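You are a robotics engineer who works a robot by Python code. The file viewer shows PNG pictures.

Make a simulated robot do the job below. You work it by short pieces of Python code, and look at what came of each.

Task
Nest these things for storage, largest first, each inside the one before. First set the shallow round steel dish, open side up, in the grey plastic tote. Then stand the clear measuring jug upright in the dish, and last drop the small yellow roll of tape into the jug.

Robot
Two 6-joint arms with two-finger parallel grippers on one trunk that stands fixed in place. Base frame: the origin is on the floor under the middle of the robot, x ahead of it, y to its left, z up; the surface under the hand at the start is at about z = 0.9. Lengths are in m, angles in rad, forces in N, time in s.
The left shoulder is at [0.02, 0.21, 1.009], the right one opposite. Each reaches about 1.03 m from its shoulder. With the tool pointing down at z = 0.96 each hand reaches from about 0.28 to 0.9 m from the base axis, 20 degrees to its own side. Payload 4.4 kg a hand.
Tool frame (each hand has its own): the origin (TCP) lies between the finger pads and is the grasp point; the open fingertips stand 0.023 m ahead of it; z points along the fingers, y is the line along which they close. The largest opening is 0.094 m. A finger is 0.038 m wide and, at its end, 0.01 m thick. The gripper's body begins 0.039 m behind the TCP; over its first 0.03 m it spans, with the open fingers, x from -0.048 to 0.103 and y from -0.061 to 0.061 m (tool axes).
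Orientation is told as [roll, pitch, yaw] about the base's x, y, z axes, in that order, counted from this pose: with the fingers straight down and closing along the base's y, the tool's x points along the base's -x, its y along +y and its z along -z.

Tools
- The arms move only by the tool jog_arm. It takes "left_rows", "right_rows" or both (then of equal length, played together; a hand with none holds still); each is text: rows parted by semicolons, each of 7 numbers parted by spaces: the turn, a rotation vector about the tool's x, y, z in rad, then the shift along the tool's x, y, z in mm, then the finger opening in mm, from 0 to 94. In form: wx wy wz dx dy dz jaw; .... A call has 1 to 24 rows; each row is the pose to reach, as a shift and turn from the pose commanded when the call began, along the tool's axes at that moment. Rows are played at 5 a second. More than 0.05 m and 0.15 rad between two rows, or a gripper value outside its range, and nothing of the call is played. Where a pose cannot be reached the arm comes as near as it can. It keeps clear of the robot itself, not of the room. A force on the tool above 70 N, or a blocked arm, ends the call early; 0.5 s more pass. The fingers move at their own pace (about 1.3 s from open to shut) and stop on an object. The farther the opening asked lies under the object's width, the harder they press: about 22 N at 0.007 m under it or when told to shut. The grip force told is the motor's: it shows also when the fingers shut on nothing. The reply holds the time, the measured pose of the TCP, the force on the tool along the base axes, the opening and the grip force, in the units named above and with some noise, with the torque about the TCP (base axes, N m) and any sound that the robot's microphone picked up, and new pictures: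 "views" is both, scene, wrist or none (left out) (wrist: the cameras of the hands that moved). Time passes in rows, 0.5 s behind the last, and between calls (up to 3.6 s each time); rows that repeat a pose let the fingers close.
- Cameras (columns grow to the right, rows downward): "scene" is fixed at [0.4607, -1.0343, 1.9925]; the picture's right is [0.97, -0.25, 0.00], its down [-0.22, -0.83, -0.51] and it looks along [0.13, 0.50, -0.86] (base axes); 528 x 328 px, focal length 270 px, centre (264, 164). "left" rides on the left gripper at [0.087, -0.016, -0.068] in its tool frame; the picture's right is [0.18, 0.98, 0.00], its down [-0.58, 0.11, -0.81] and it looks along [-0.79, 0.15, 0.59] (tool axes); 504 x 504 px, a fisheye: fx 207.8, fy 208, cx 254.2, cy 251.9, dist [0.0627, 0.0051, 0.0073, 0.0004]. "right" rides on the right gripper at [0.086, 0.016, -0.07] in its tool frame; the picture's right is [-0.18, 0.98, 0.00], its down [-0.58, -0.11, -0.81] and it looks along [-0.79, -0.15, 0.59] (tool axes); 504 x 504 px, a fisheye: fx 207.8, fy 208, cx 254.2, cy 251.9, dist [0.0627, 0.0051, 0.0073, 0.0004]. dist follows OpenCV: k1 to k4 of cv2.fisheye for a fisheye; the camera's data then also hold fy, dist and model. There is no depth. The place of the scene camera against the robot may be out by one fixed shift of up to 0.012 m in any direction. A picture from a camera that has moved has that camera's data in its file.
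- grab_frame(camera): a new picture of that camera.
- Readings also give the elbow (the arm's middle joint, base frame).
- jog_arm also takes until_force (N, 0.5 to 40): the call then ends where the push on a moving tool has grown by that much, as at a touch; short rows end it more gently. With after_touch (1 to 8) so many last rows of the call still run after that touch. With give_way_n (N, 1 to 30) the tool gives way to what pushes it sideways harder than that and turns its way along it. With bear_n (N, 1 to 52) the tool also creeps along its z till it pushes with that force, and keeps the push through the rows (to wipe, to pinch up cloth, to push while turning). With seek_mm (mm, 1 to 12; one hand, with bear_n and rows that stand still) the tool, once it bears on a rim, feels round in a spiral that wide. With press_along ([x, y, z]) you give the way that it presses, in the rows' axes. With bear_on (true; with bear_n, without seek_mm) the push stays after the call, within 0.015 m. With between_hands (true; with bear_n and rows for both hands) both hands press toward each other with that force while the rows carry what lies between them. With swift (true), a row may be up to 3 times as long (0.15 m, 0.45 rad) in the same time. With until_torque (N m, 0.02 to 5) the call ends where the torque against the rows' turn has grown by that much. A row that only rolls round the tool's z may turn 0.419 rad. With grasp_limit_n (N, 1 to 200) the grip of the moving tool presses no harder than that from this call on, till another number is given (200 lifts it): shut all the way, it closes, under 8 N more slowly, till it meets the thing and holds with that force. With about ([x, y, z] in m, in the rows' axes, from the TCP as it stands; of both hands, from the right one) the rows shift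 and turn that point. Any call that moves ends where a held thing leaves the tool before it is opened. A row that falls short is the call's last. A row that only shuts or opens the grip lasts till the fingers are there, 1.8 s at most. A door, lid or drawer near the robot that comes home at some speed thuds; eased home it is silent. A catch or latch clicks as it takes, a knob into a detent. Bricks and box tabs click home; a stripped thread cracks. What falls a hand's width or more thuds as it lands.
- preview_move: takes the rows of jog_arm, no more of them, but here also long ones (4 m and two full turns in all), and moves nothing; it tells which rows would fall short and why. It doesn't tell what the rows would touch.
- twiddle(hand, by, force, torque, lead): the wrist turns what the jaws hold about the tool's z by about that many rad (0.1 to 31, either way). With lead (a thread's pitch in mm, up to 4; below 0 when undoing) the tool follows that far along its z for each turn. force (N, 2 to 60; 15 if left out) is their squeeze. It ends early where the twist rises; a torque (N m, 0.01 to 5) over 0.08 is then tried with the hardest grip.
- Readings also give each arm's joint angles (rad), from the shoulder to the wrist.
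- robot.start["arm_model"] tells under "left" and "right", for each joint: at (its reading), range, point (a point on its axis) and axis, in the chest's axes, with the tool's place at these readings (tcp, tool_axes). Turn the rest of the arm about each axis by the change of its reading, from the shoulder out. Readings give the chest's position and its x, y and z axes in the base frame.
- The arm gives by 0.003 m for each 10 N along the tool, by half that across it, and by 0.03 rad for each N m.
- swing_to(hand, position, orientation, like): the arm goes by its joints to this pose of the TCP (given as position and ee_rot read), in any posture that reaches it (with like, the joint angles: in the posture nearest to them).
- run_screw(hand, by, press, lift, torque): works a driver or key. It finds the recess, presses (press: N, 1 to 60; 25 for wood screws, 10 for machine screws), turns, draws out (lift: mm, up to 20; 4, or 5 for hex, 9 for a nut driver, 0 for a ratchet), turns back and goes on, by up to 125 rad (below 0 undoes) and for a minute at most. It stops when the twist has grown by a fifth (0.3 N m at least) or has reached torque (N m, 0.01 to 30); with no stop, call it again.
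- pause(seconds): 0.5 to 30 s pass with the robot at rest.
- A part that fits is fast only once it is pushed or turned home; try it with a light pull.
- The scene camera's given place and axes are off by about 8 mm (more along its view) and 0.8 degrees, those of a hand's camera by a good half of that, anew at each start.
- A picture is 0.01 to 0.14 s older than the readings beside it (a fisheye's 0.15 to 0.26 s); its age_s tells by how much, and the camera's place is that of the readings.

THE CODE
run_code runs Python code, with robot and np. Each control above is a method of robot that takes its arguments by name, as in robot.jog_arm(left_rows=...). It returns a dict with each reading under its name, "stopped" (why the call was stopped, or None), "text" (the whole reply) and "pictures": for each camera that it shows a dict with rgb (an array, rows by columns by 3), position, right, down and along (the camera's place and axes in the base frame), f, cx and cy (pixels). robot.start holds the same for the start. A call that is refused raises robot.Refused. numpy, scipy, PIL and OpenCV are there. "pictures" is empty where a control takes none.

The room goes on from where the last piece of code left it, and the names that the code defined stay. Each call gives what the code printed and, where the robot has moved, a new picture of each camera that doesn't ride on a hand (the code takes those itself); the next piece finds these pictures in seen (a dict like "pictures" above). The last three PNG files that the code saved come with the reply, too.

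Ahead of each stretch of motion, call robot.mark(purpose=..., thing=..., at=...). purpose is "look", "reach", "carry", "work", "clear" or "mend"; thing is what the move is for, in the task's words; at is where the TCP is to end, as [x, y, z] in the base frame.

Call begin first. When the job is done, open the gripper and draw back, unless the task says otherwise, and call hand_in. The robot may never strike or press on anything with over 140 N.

Request:
begin()

```text
The code runs in /workdir/runs/start0.
time_s: 0.0
left_position: [0.4495, 0.0015, 1.3408]
left_ee_rot: [-0.001, 0.001, -0.471]
left_force: [0.4, 0.7, -0.1]
left_ft_torque: [0.02, -0.03, 0.0]
left_opening: 0.094
left_grasp_force: 0.0
left_joint angles: [-0.836, 0.326, 0.0, 1.457, -0.232, 1.62, 0.382]
left_elbow: [0.145, 0.2241, 1.4614]
right_position: [0.4799, -0.5455, 1.3162]
right_ee_rot: [-0.002, 0.0, -0.474]
right_force: [0.0, -0.1, 0.2]
right_ft_torque: [0.01, -0.02, -0.01]
right_opening: 0.0942
right_grasp_force: 0.2
right_joint angles: [0.176, 0.175, 0.0, 1.251, -0.346, 1.648, 0.258]
right_elbow: [0.1358, -0.3839, 1.423]
chest position: [0.0009, -0.0008, 1.0086]
chest axes: [[1.0, 0.0, 0.0], [0.0, 1.0, 0.0], [0.0, 0.0, 1.0]]
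at 0 s; pictures: scene
```

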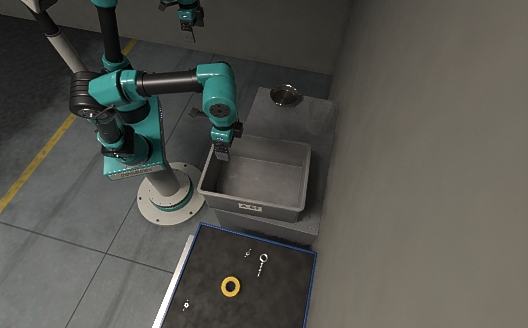

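```python
from PIL import Image
import cv2
print(robot.start.keys())
print(robot.start['arm_model'])
P={}
for c in ['scene','left','right']:
    r=robot.grab_frame(camera=c)
    P[c]=r['pictures'][c]
    print(c,{k:v for k,v in P[c].items() if k!='rgb'})
Image.fromarray(P['scene']['rgb']).resize((1584,984),Image.LANCZOS).save('s.png')
Image.fromarray(P['left']['rgb']).resize((1008,1008),Image.LANCZOS).save('l.png')
Image.fromarray(P['right']['rgb']).resize((1008,1008),Image.LANCZOS).save('r.png')
```

```text
dict_keys(['stopped', 'text', 'time_s', 'left_position', 'left_ee_rot', 'left_force', 'left_ft_torque', 'left_opening', 'left_grasp_force', 'left_joint angles', 'left_elbow', 'right_position', 'right_ee_rot', 'right_force', 'right_ft_torque', 'right_opening', 'right_grasp_force', 'right_joint angles', 'right_elbow', 'chest position', 'chest axes', 'pictures', 'arm_model'])
{'left': {'at': [-0.83549, 0.32673, 0.0, 1.45752, -0.2323, 1.62019, 0.38188], 'range': [[-2.25147, 2.25147], [-1.46608, 2.05949], [0.0, 0.0], [0.03491, 2.56563], [-2.86234, 2.86234], [-2.00713, 2.00713], [-3.00197, 3.00197]], 'point': [[0.02, 0.1484, -0.1677], [0.02, 0.2096, 0.0], [0.0502, 0.2238, 0.1363], [0.1468, 0.2253, 0.4517], [0.2303, 0.1437, 0.4974], [0.4487, 0.0003, 0.5098], [0.4487, 0.0003, 0.4398]], 'axis': [[0.0, 0.3429, 0.9394], [0.7416, 0.6302, -0.23], [0.0, 0.0, 0.0], [0.7416, 0.6302, -0.23], [-0.6556, 0.7535, -0.0494], [0.7544, 0.6564, -0.0001], [0.0001, 0.0001, 1.0]], 'slides': [False, False, False, False, False, False, False], 'tcp': [0.4487, 0.0003, 0.3328], 'tool_axes': [[-0.8903, 0.4554, 0.0], [0.4554, 0.8903, -0.0001], [-0.0001, -0.0001, -1.0]]}, 'right': {'at': [0.17593, 0.17401, 0.0, 1.2514, -0.34558, 1.64724, 0.25831], 'range': [[-2.25147, 2.25147], [-1.46608, 2.05949], [0.0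, 0.0], [0.03491, 2.56563], [-2.86234, 2.86234], [-2.00713, 2.00713], [-3.00197, 3.00197]], 'point': [[0.02, -0.1484, -0.1677], [0.02, -0.2096, 0.0], [0.0439, -0.261, 0.1283], [0.1395, -0.3851, 0.4187], [0.2491, -0.4232, 0.4662], [0.4794, -0.5457, 0.4855], [0.4794, -0.5457, 0.4155]], 'axis': [[0.0, 0.3429, -0.9394], [0.175, 0.9249, 0.3376], [0.0, 0.0, 0.0], [0.175, 0.9249, 0.3376], [0.9742, -0.2124, 0.0767], [0.213, 0.9771, -0.0001], [0.0003, -0.0002, -1.0]], 'slides': [False, False, False, False, False, False, False], 'tcp': [0.4795, -0.5457, 0.3085], 'tool_axes': [[-0.8902, 0.4556, -0.0004], [0.4556, 0.8902, 0.0], [0.0003, -0.0002, -1.0]]}}
scene {'position': array([ 0.4607, -1.0343,  1.9925]), 'right': array([ 0.9672, -0.2541,  0.    ]), 'down': array([-0.2182, -0.8307, -0.5122]), 'along': array([ 0.1302,  0.4954, -0.8588]), 'f': 269.6, 'cx': 264.0, 'cy': 164.0, 'age_s': 0.017}
left {'position': array([0.3638, 0.0257, 1.4087]), 'right': array([0.2846, 0.9587, 0.    ]), 'down': array([ 0.5665, -0.1682,  0.8068]), 'along': array([ 0.7734, -0.2296, -0.5909]), 'f': 207.8, 'cx': 254.2, 'cy': 251.9, 'fy': 208.0, 'dist': array([0.0627, 0.0051, 0.0073, 0.0004]), 'model': 'fisheye', 'age_s': 0.232}
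right {'position': array([ 0.4098, -0.4913,  1.388 ]), 'right': array([ 6.112e-01,  7.915e-01, -2.000e-04]), 'down': array([ 0.4679, -0.361 ,  0.8067]), 'along': array([ 0.6384, -0.4932, -0.591 ]), 'f': 207.8, 'cx': 254.2, 'cy': 251.9, 'fy': 208.0, 'dist': array([0.0627, 0.0051, 0.0073, 0.0004]), 'model': 'fisheye', 'age_s': 0.169}
at 0 s; pictures: s.png, l.png, r.png
```

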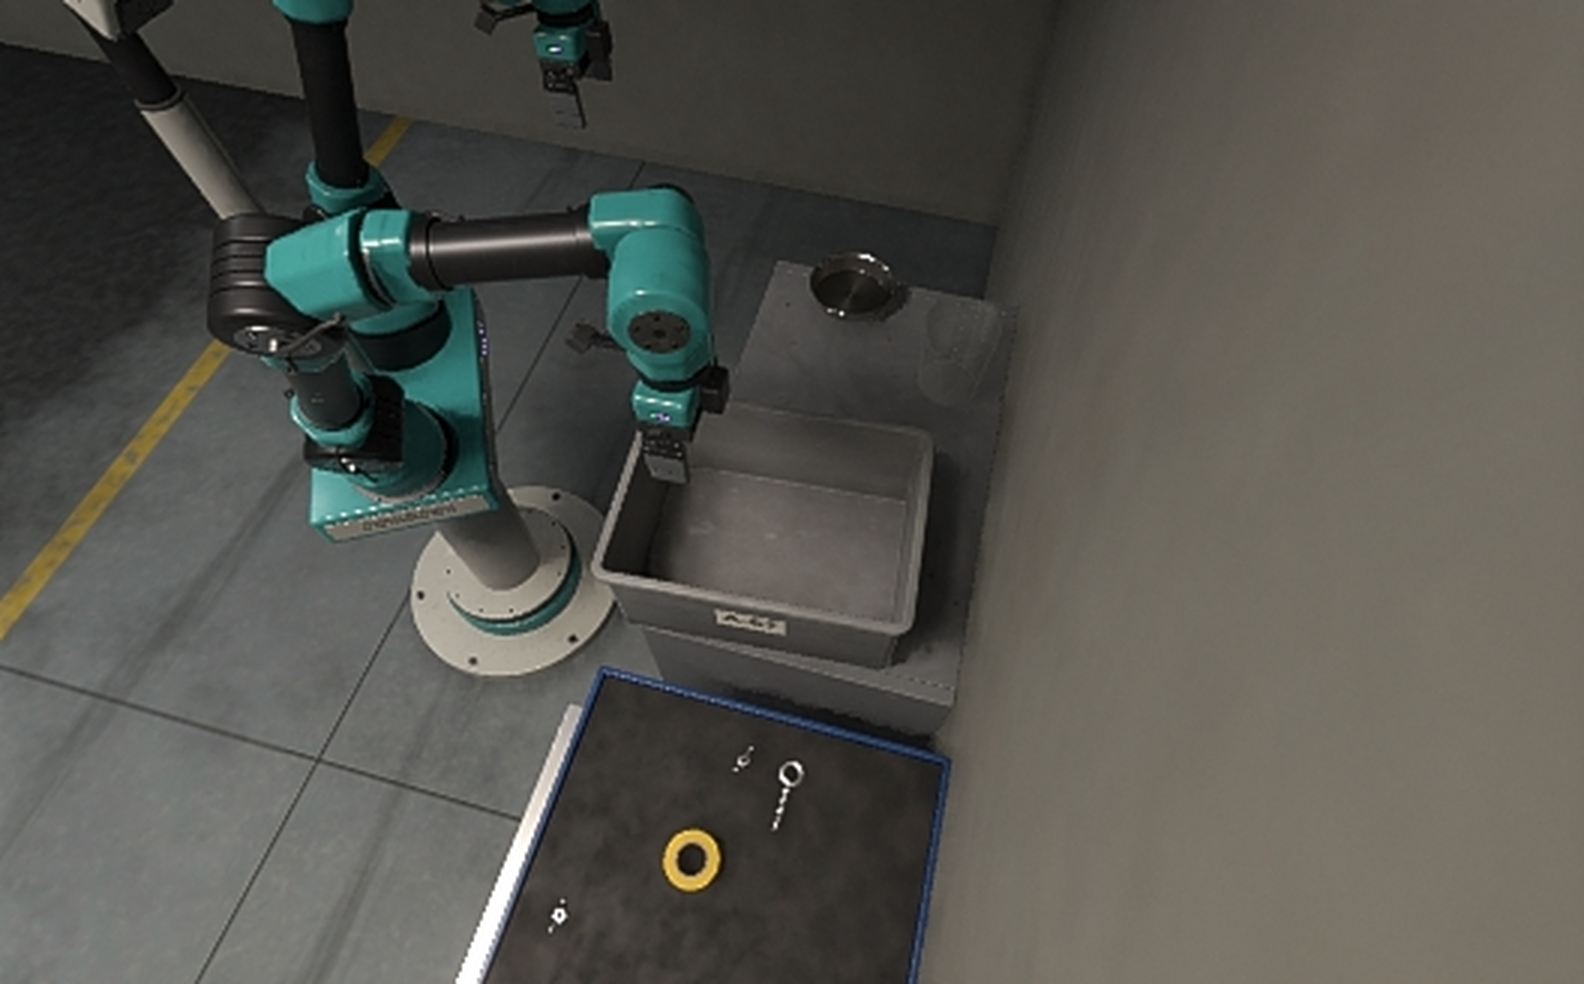

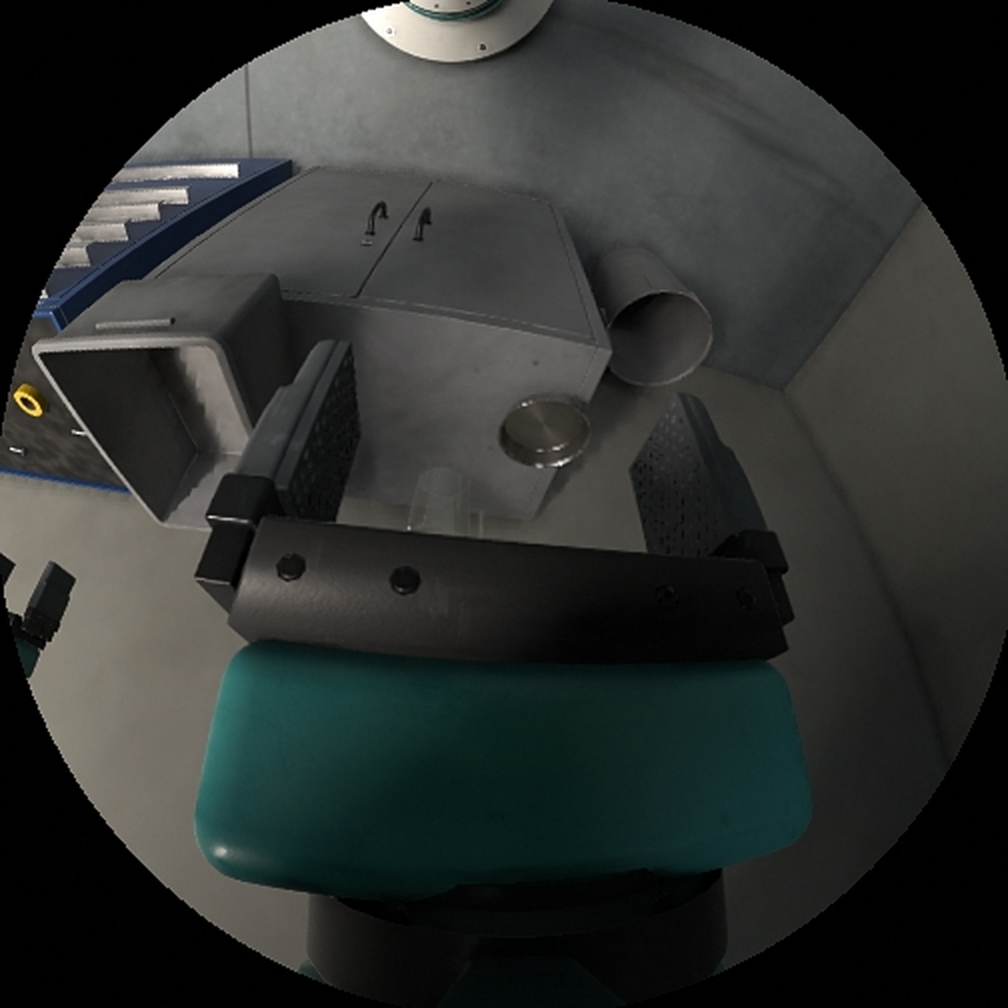

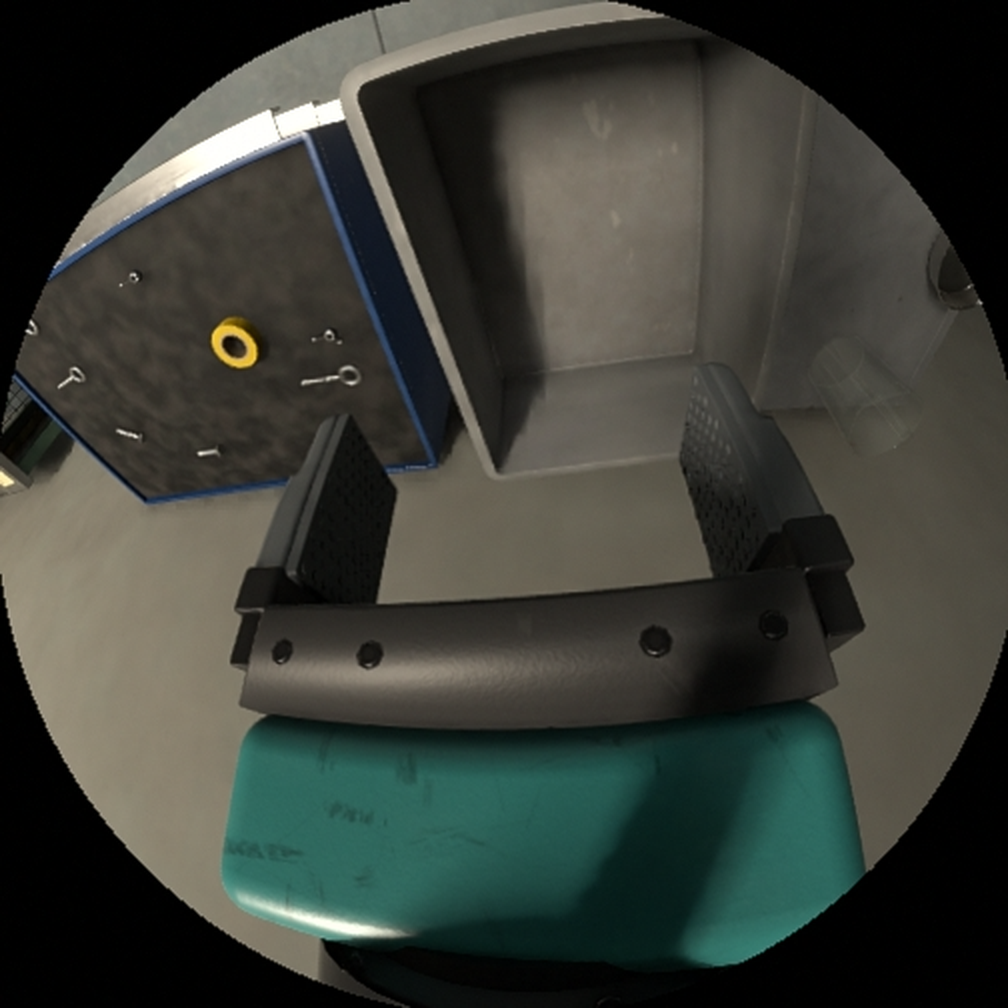

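```python
from scipy.spatial.transform import Rotation as Rot
def grab(c,n=6):
    ps=[robot.grab_frame(camera=c)['pictures'][c] for i in range(n)]
    p=dict(ps[-1]); p['rgb']=np.mean([q['rgb'].astype(float) for q in ps],0)
    for k in ['position','right','down','along']:
        p[k]=np.mean([q[k] for q in ps],0)
    return p
def ray(p,u,v):
    x=(u-p['cx'])/p['f']; y=(v-p['cy'])/p.get('fy',p['f'])
    if p.get('model')=='fisheye':
        td=np.hypot(x,y); t=td; k=p['dist']
        for i in range(30):
            t=t-(t*(1+k[0]*t**2+k[1]*t**4+k[2]*t**6+k[3]*t**8)-td)/(1+3*k[0]*t**2+5*k[1]*t**4+7*k[2]*t**6+9*k[3]*t**8)
        s=np.sin(t)/max(td,1e-9); d=np.array([x*s,y*s,np.cos(t)])
    else: d=np.array([x,y,1.])
    d=d[0]*p['right']+d[1]*p['down']+d[2]*p['along']
    return d/np.linalg.norm(d)
def proj(p,X):
    X=np.atleast_2d(np.array(X,float))-p['position']
    x=X@p['right'];y=X@p['down'];z=X@p['along']
    if p.get('model')=='fisheye':
        r=np.hypot(x,y);t=np.arctan2(r,z);k=p['dist']
        td=t*(1+k[0]*t**2+k[1]*t**4+k[2]*t**6+k[3]*t**8)
        a=x/r*td;b=y/r*td
    else: a=x/z;b=y/z
    return np.stack([p['cx']+p['f']*a,p['cy']+p.get('fy',p['f'])*b],1)
def onz(p,u,v,z):
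    d=ray(p,u,v); return p['position']+d*(z-p['position'][2])/d[2]
def tri(*obs):
    A=np.zeros((3,3));b=np.zeros(3)
    for p,u,v in obs:
        d=ray(p,u,v);M=np.eye(3)-np.outer(d,d);A+=M;b+=M@p['position']
    X=np.linalg.solve(A,b)
    return X,[np.round(proj(p,X)[0]-[u,v],1) for p,u,v in obs]
def crop(p,u0,v0,u1,v1,s=8,name=None,lo=None,hi=None,pts=None,grid=True):
    im=p['rgb'][v0:v1,u0:u1].astype(np.float32)
    if lo is None: lo=np.percentile(im,0.5)
    if hi is None: hi=np.percentile(im,99)
    im=np.clip((im-lo)/(hi-lo),0,1)*255
    im=np.clip(cv2.resize(im,None,fx=s,fy=s,interpolation=cv2.INTER_CUBIC),0,255).astype(np.uint8).copy()
    if grid:
        st=10 if s>=6 else 20
        for u in range((u0//st+1)*st,u1,st):
            x=int((u-u0+.5)*s); cv2.line(im,(x,0),(x,8),(255,255,0),1); cv2.putText(im,str(u),(x-12,22),0,0.4,(255,255,0),1)
        for v in range((v0//st+1)*st,v1,st):
            y=int((v-v0+.5)*s); cv2.line(im,(0,y),(8,y),(255,255,0),1); cv2.putText(im,str(v),(10,y+4),0,0.4,(255,255,0),1)
    if pts is not None:
        for X,col in pts:
            for u,v in proj(p,X):
                cv2.circle(im,(int((u-u0+.5)*s),int((v-v0+.5)*s)),1,col,-1)
    if name: Image.fromarray(im).save(name)
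    return im
S0=grab('scene',12);L0=grab('left',12);R0=grab('right',12)
crop(S0,255,70,345,145,12,'s.png')
crop(L0,190,180,315,280,9,'l.png')
crop(R0,390,100,504,240,8,'r.png')
```

```text
at 0 s; pictures: s.png, l.png, r.png
```

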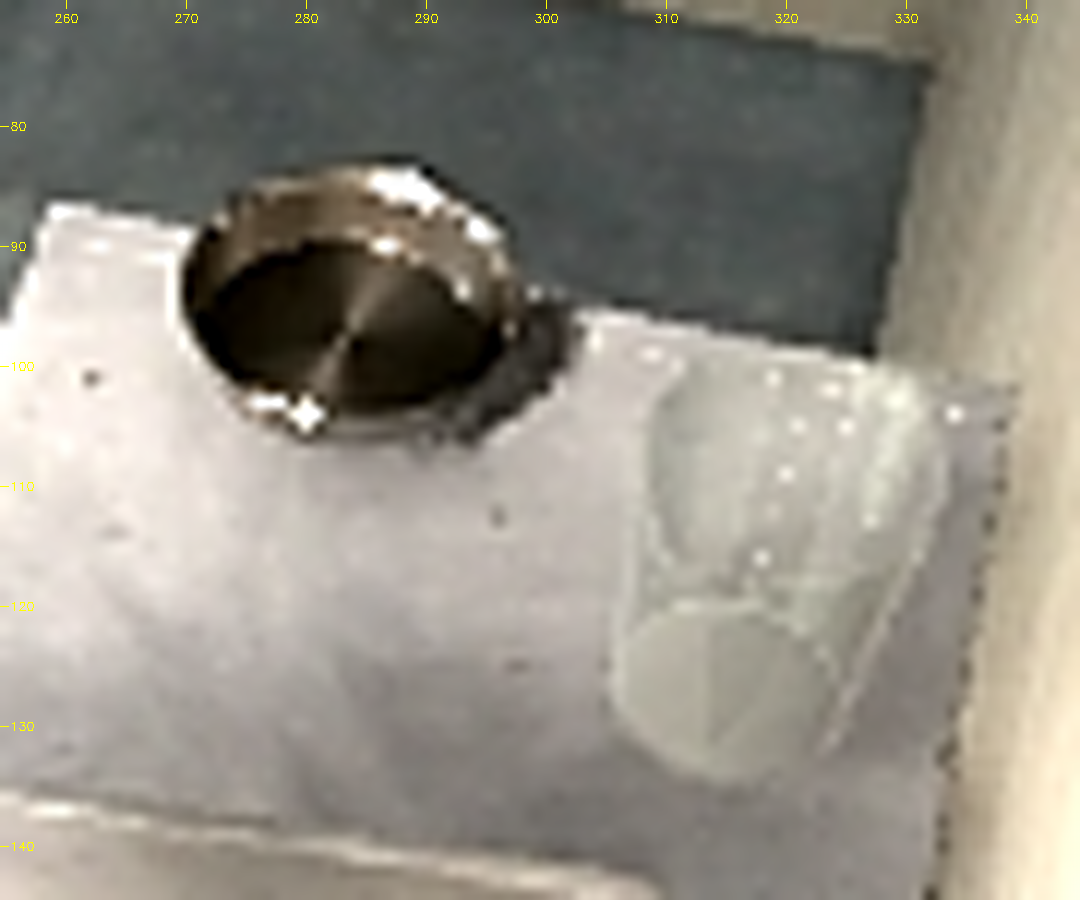

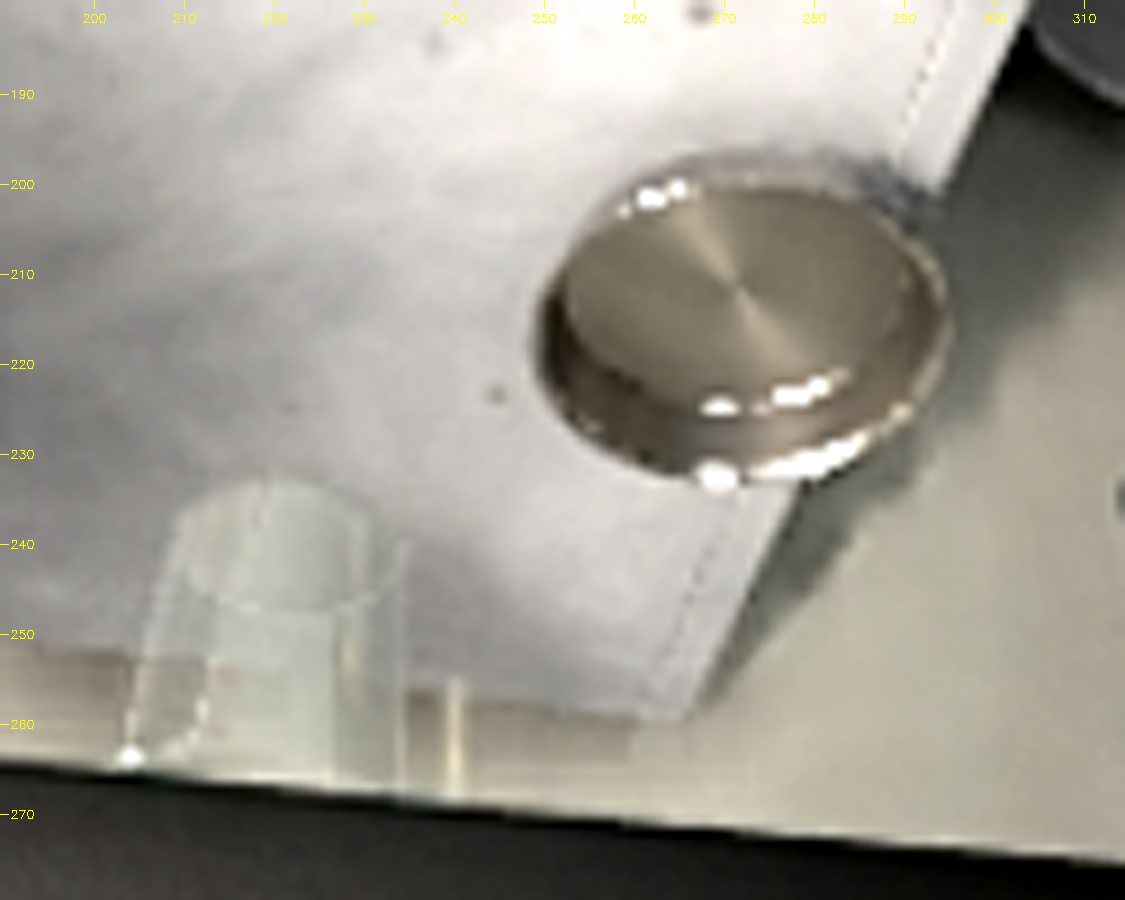

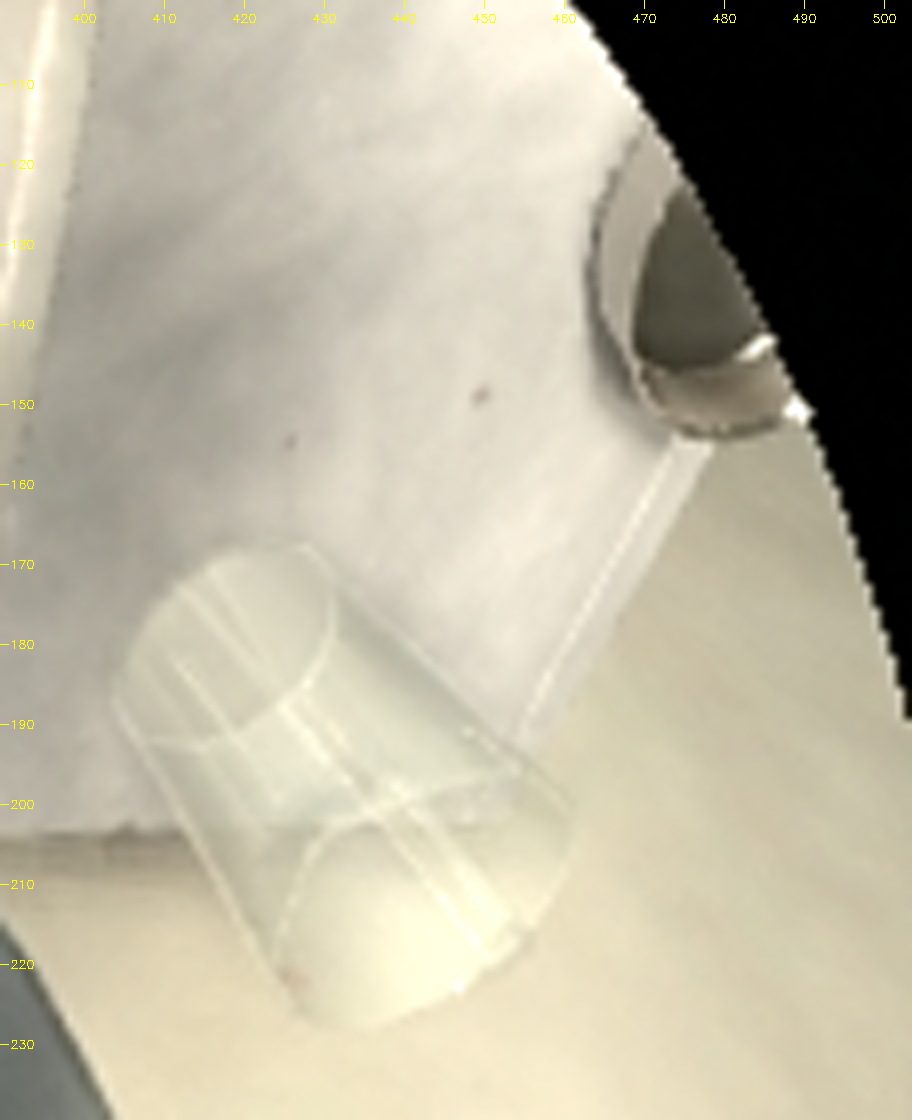

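```python
np.set_printoptions(precision=4,suppress=True)
print('spot',tri((S0,296,112.5),(L0,244.7,223.3),(R0,449.5,149)))
print('spot2',tri((S0,262,101),(L0,267.3,180.7)))
print('spot3',tri((S0,297.5,125),(L0,222,225),(R0,425.8,154.6)))
print('dish floor',tri((S0,283.7,97.5),(L0,271.3,212)))
print('jug floor',tri((S0,315.2,127),(L0,221.3,240.3),(R0,418,180.5)))
crop(S0,190,125,330,250,8,'s.png')
crop(L0,0,120,190,280,6,'l.png')
crop(R0,150,0,430,250,4,'r.png')
```

```text
spot (array([ 0.8637, -0.1531,  0.9108]), [array([-0.5,  1. ]), array([1.1, 3.2]), array([-0.6, -2.5])])
spot2 (array([ 0.7068, -0.0327,  0.9146]), [array([-1.1,  1.1]), array([1.6, 2.5])])
spot3 (array([ 0.8462, -0.2327,  0.9103]), [array([-0.4,  0.7]), array([0.9, 2.7]), array([-0.7, -2.3])])
dish floor (array([ 0.8235, -0.0477,  0.9224]), [array([-1.1,  1.5]), array([1.8, 2.6])])
jug floor (array([ 0.9269, -0.2693,  0.9114]), [array([-0.7,  0.9]), array([1.2, 3.1]), array([-1. , -2.4])])
at 0 s; pictures: s.png, l.png, r.png
```

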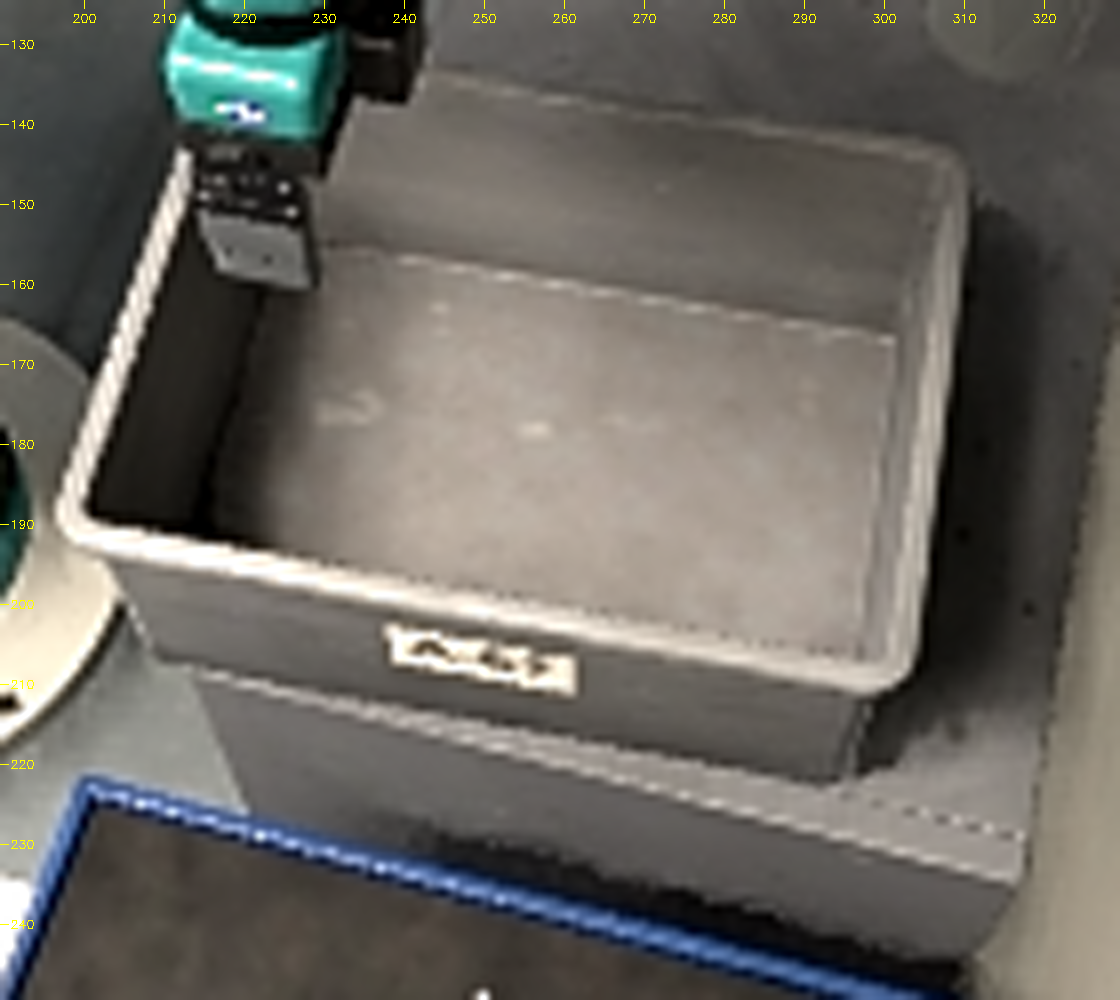

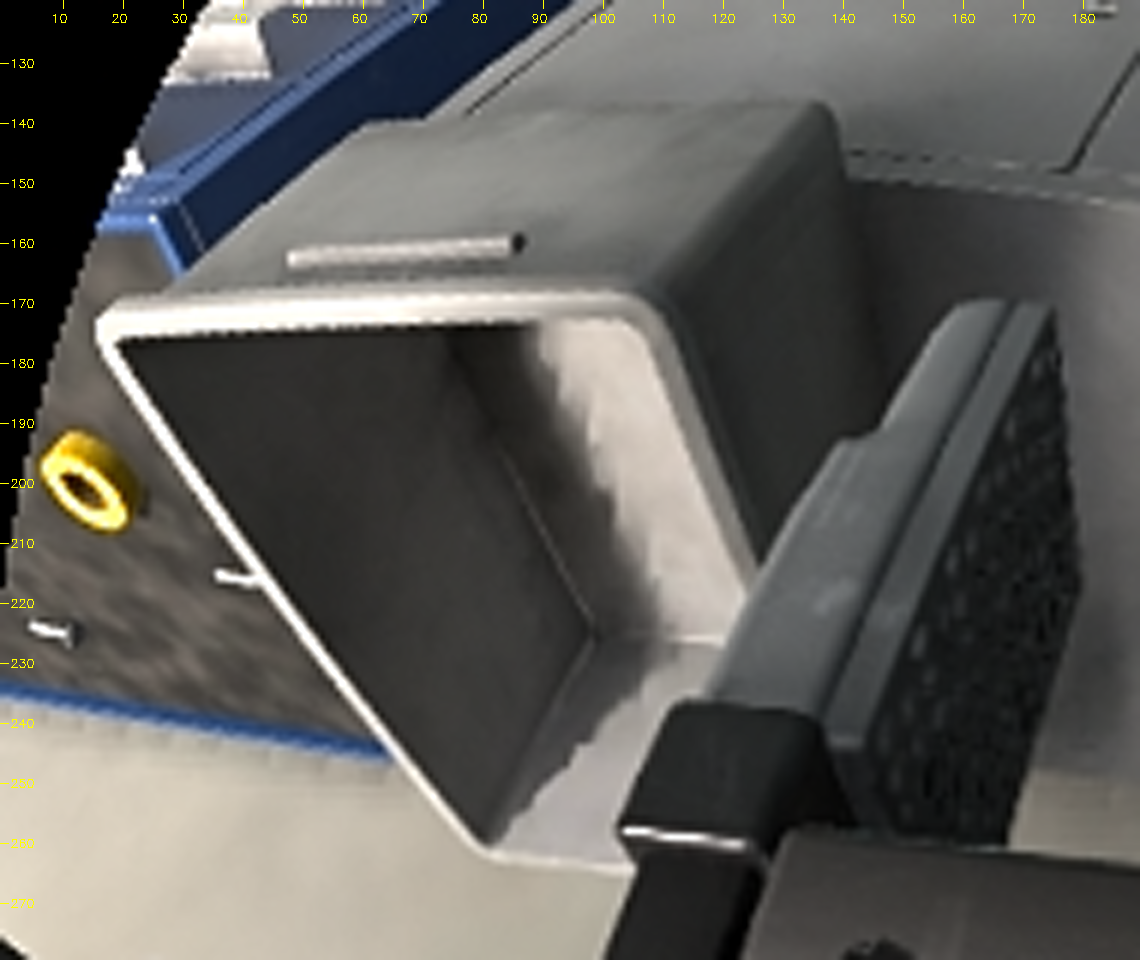

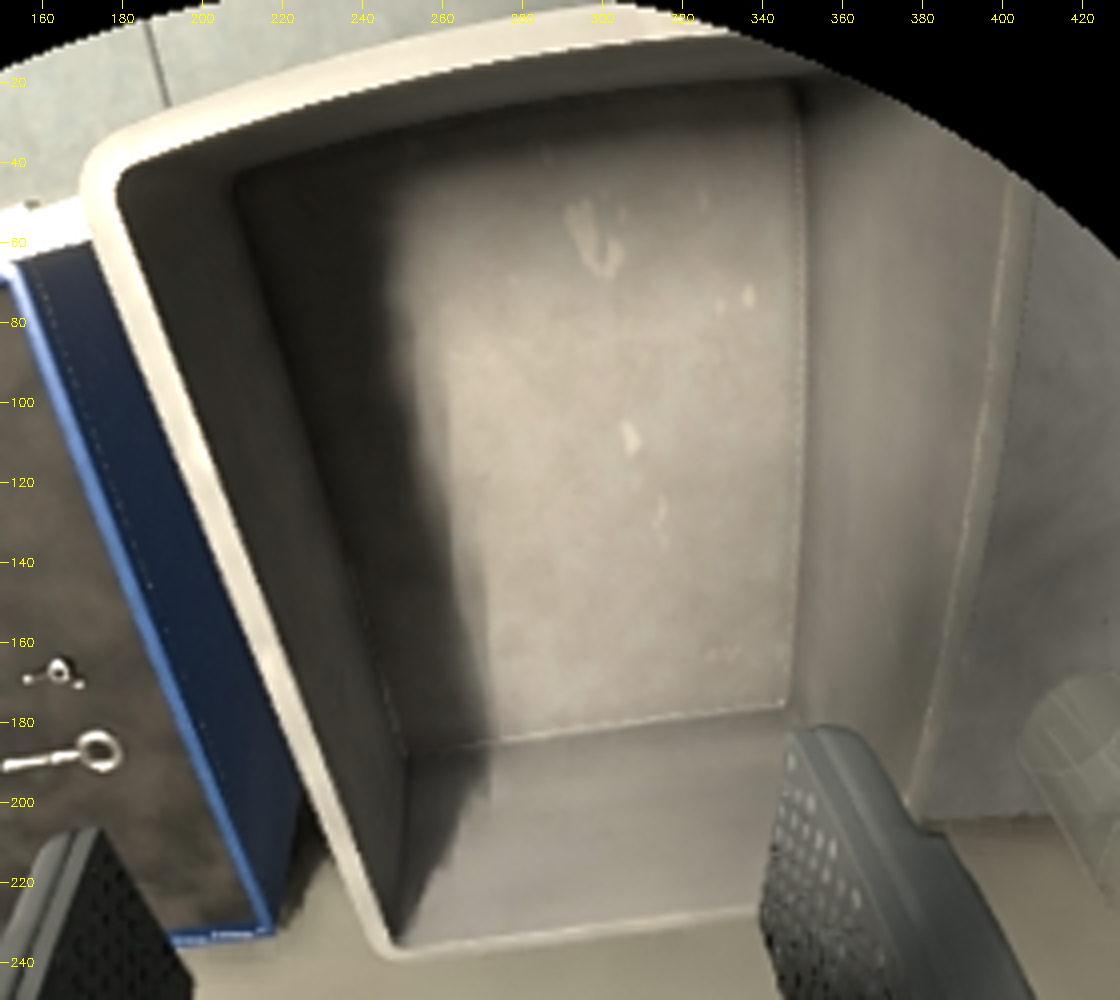

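```python
print('rim near-right',tri((S0,198.5,190),(L0,17.5,174),(R0,175,40)))
print('rim far-right',tri((S0,301,209),(L0,80.5,261.5),(R0,247,237.5)))
print('floor far-left',tri((S0,301.3,167),(R0,345.7,176)))
print('floor far-right',tri((L0,98.5,225.5),(R0,251,189)))
print('floor mark',tri((S0,256.5,178),(R0,307,109)))
print('floor mark2',tri((S0,244.5,163),(R0,336.5,73.5)))
print('cart corner',tri((S0,200.7,223),(L0,25,156),(R0,152.5,66)))
print('cart corner2',tri((S0,315,254),(R0,216,232)))
print('tape',tri((S0,230.2,286.3),(L0,13.3,201),(R0,116.7,172)))
for n,u,v in [('FL',308,145)]: print(n,onz(S0,u,v,1.07))
print(onz(L0,107,171,1.07))
print(onz(R0,208,44,.91),onz(R0,348,20,.91))
crop(S0,150,215,330,328,6,'s.png')
crop(R0,80,130,190,210,10,'r.png')
crop(L0,130,80,380,280,4,'l.png')
```

```text
rim near-right (array([ 0.3367, -0.557 ,  1.0781]), [array([0.8, 0.5]), array([0. , 0.9]), array([-0.8, -4. ])])
rim far-right (array([ 0.68  , -0.7235,  1.0803]), [array([ 0.2, -0. ]), array([0.3, 1.5]), array([-1. , -2.4])])
floor far-left (array([ 0.7852, -0.4756,  0.9254]), [array([ 0.2, -0.5]), array([-0.8, -0.3])])
floor far-right (array([ 0.674 , -0.7115,  0.9146]), [array([0.7, 1.6]), array([-1.4, -2.1])])
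floor mark (array([ 0.5732, -0.4801,  0.9266]), [array([ 0.3, -0.3]), array([-0.8, -0.5])])
floor mark2 (array([ 0.5381, -0.3931,  0.9317]), [array([ 0.3, -0.4]), array([-1. , -0.6])])
cart corner (array([ 0.3106, -0.6428,  0.9694]), [array([0.7, 0.3]), array([0.6, 1. ]), array([-1.6, -2.8])])
cart corner2 (array([ 0.7013, -0.8649,  0.9758]), [array([ 0.7, -0.7]), array([-1. , -0.6])])
tape (array([ 0.3799, -0.8952,  0.9789]), [array([ 0.8, -0. ]), array([0.5, 0.8]), array([-1.7, -1.9])])
FL [ 0.8009 -0.4597  1.07  ]
[ 0.4547 -0.314   1.07  ]
[ 0.3536 -0.5572  0.91  ] [ 0.4657 -0.319   0.91  ]
at 0 s; pictures: s.png, r.png, l.png
```

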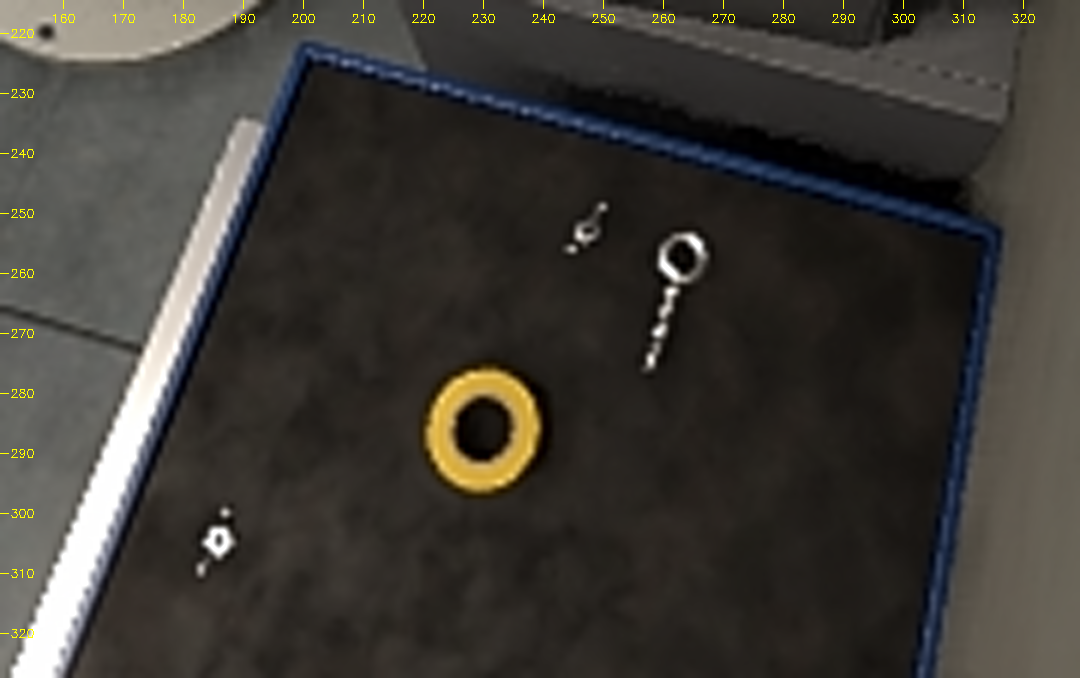

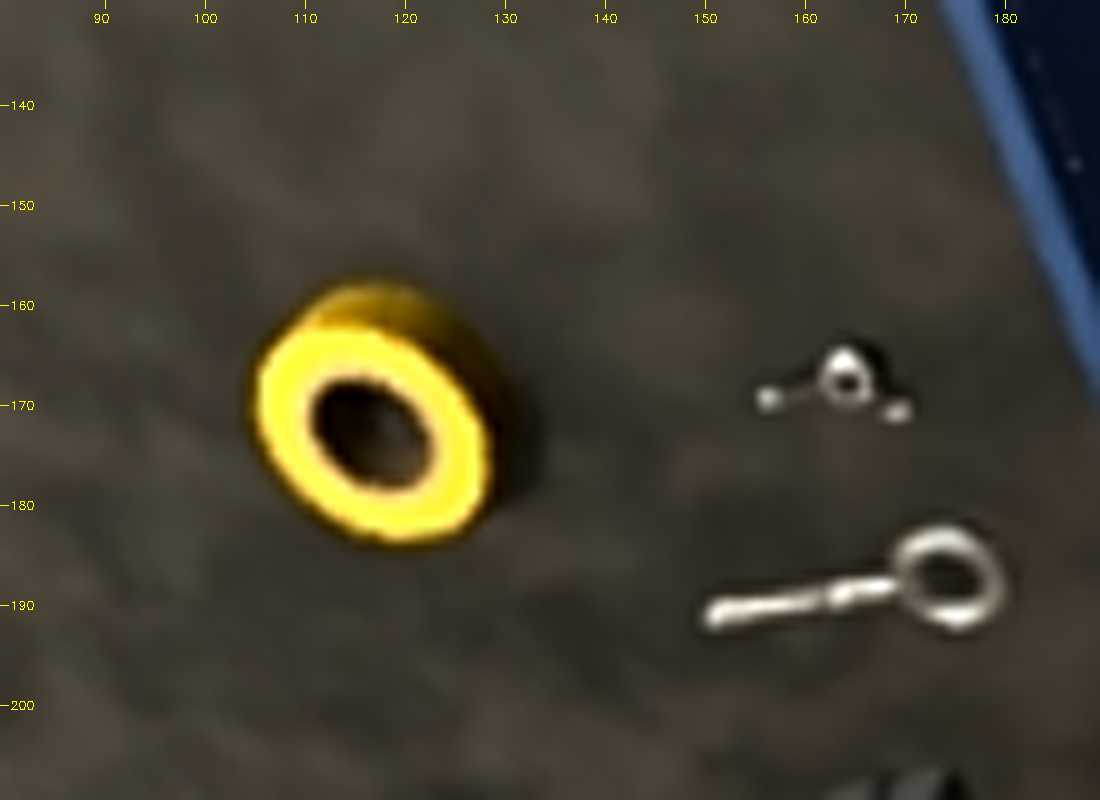

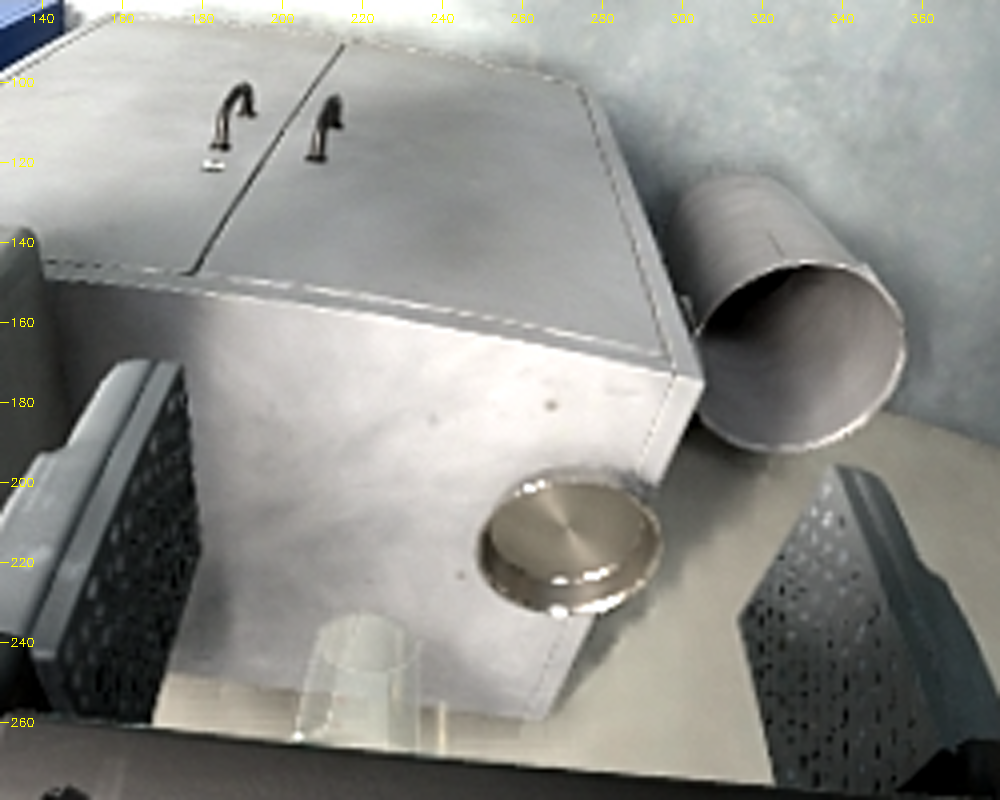

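```python
R_0=np.diag([-1.,1,-1])
def Rof(rpy): return Rot.from_euler('xyz',rpy).as_matrix()@R_0
def rpyof(R): return Rot.from_matrix(R@R_0.T).as_euler('xyz')
st=robot.start
def fingerpts(pos,R,op):
    pts=[]
    for s in(-1,1):
        for t in np.linspace(-1,1,20):
            pts.append([0.019*t,s*op/2,0.023]); pts.append([0.019*t,s*(op/2+.01),0.023])
        for z in np.linspace(-.03,.023,25):
            pts.append([0.019,s*op/2,z]);pts.append([-0.019,s*op/2,z])
    return np.array(pos)+np.array(pts)@R.T
fr=fingerpts(st['right_position'],Rof(st['right_ee_rot']),.094)
fl=fingerpts(st['left_position'],Rof(st['left_ee_rot']),.094)
crop(R0,110,160,440,330,4,'r.png',pts=[(fr,(255,0,0))])
a=crop(S0,195,120,255,175,12,pts=[(fr,(255,0,0))]);b=crop(S0,160,0,220,55,12,pts=[(fl,(255,0,0))])
Image.fromarray(np.hstack([a,b])).save('s.png')
crop(L0,0,150,400,330,3,'l.png',pts=[(fl,(255,0,0)),(fr,(255,0,0))])
```

```text
at 0 s; pictures: r.png, s.png, l.png
```

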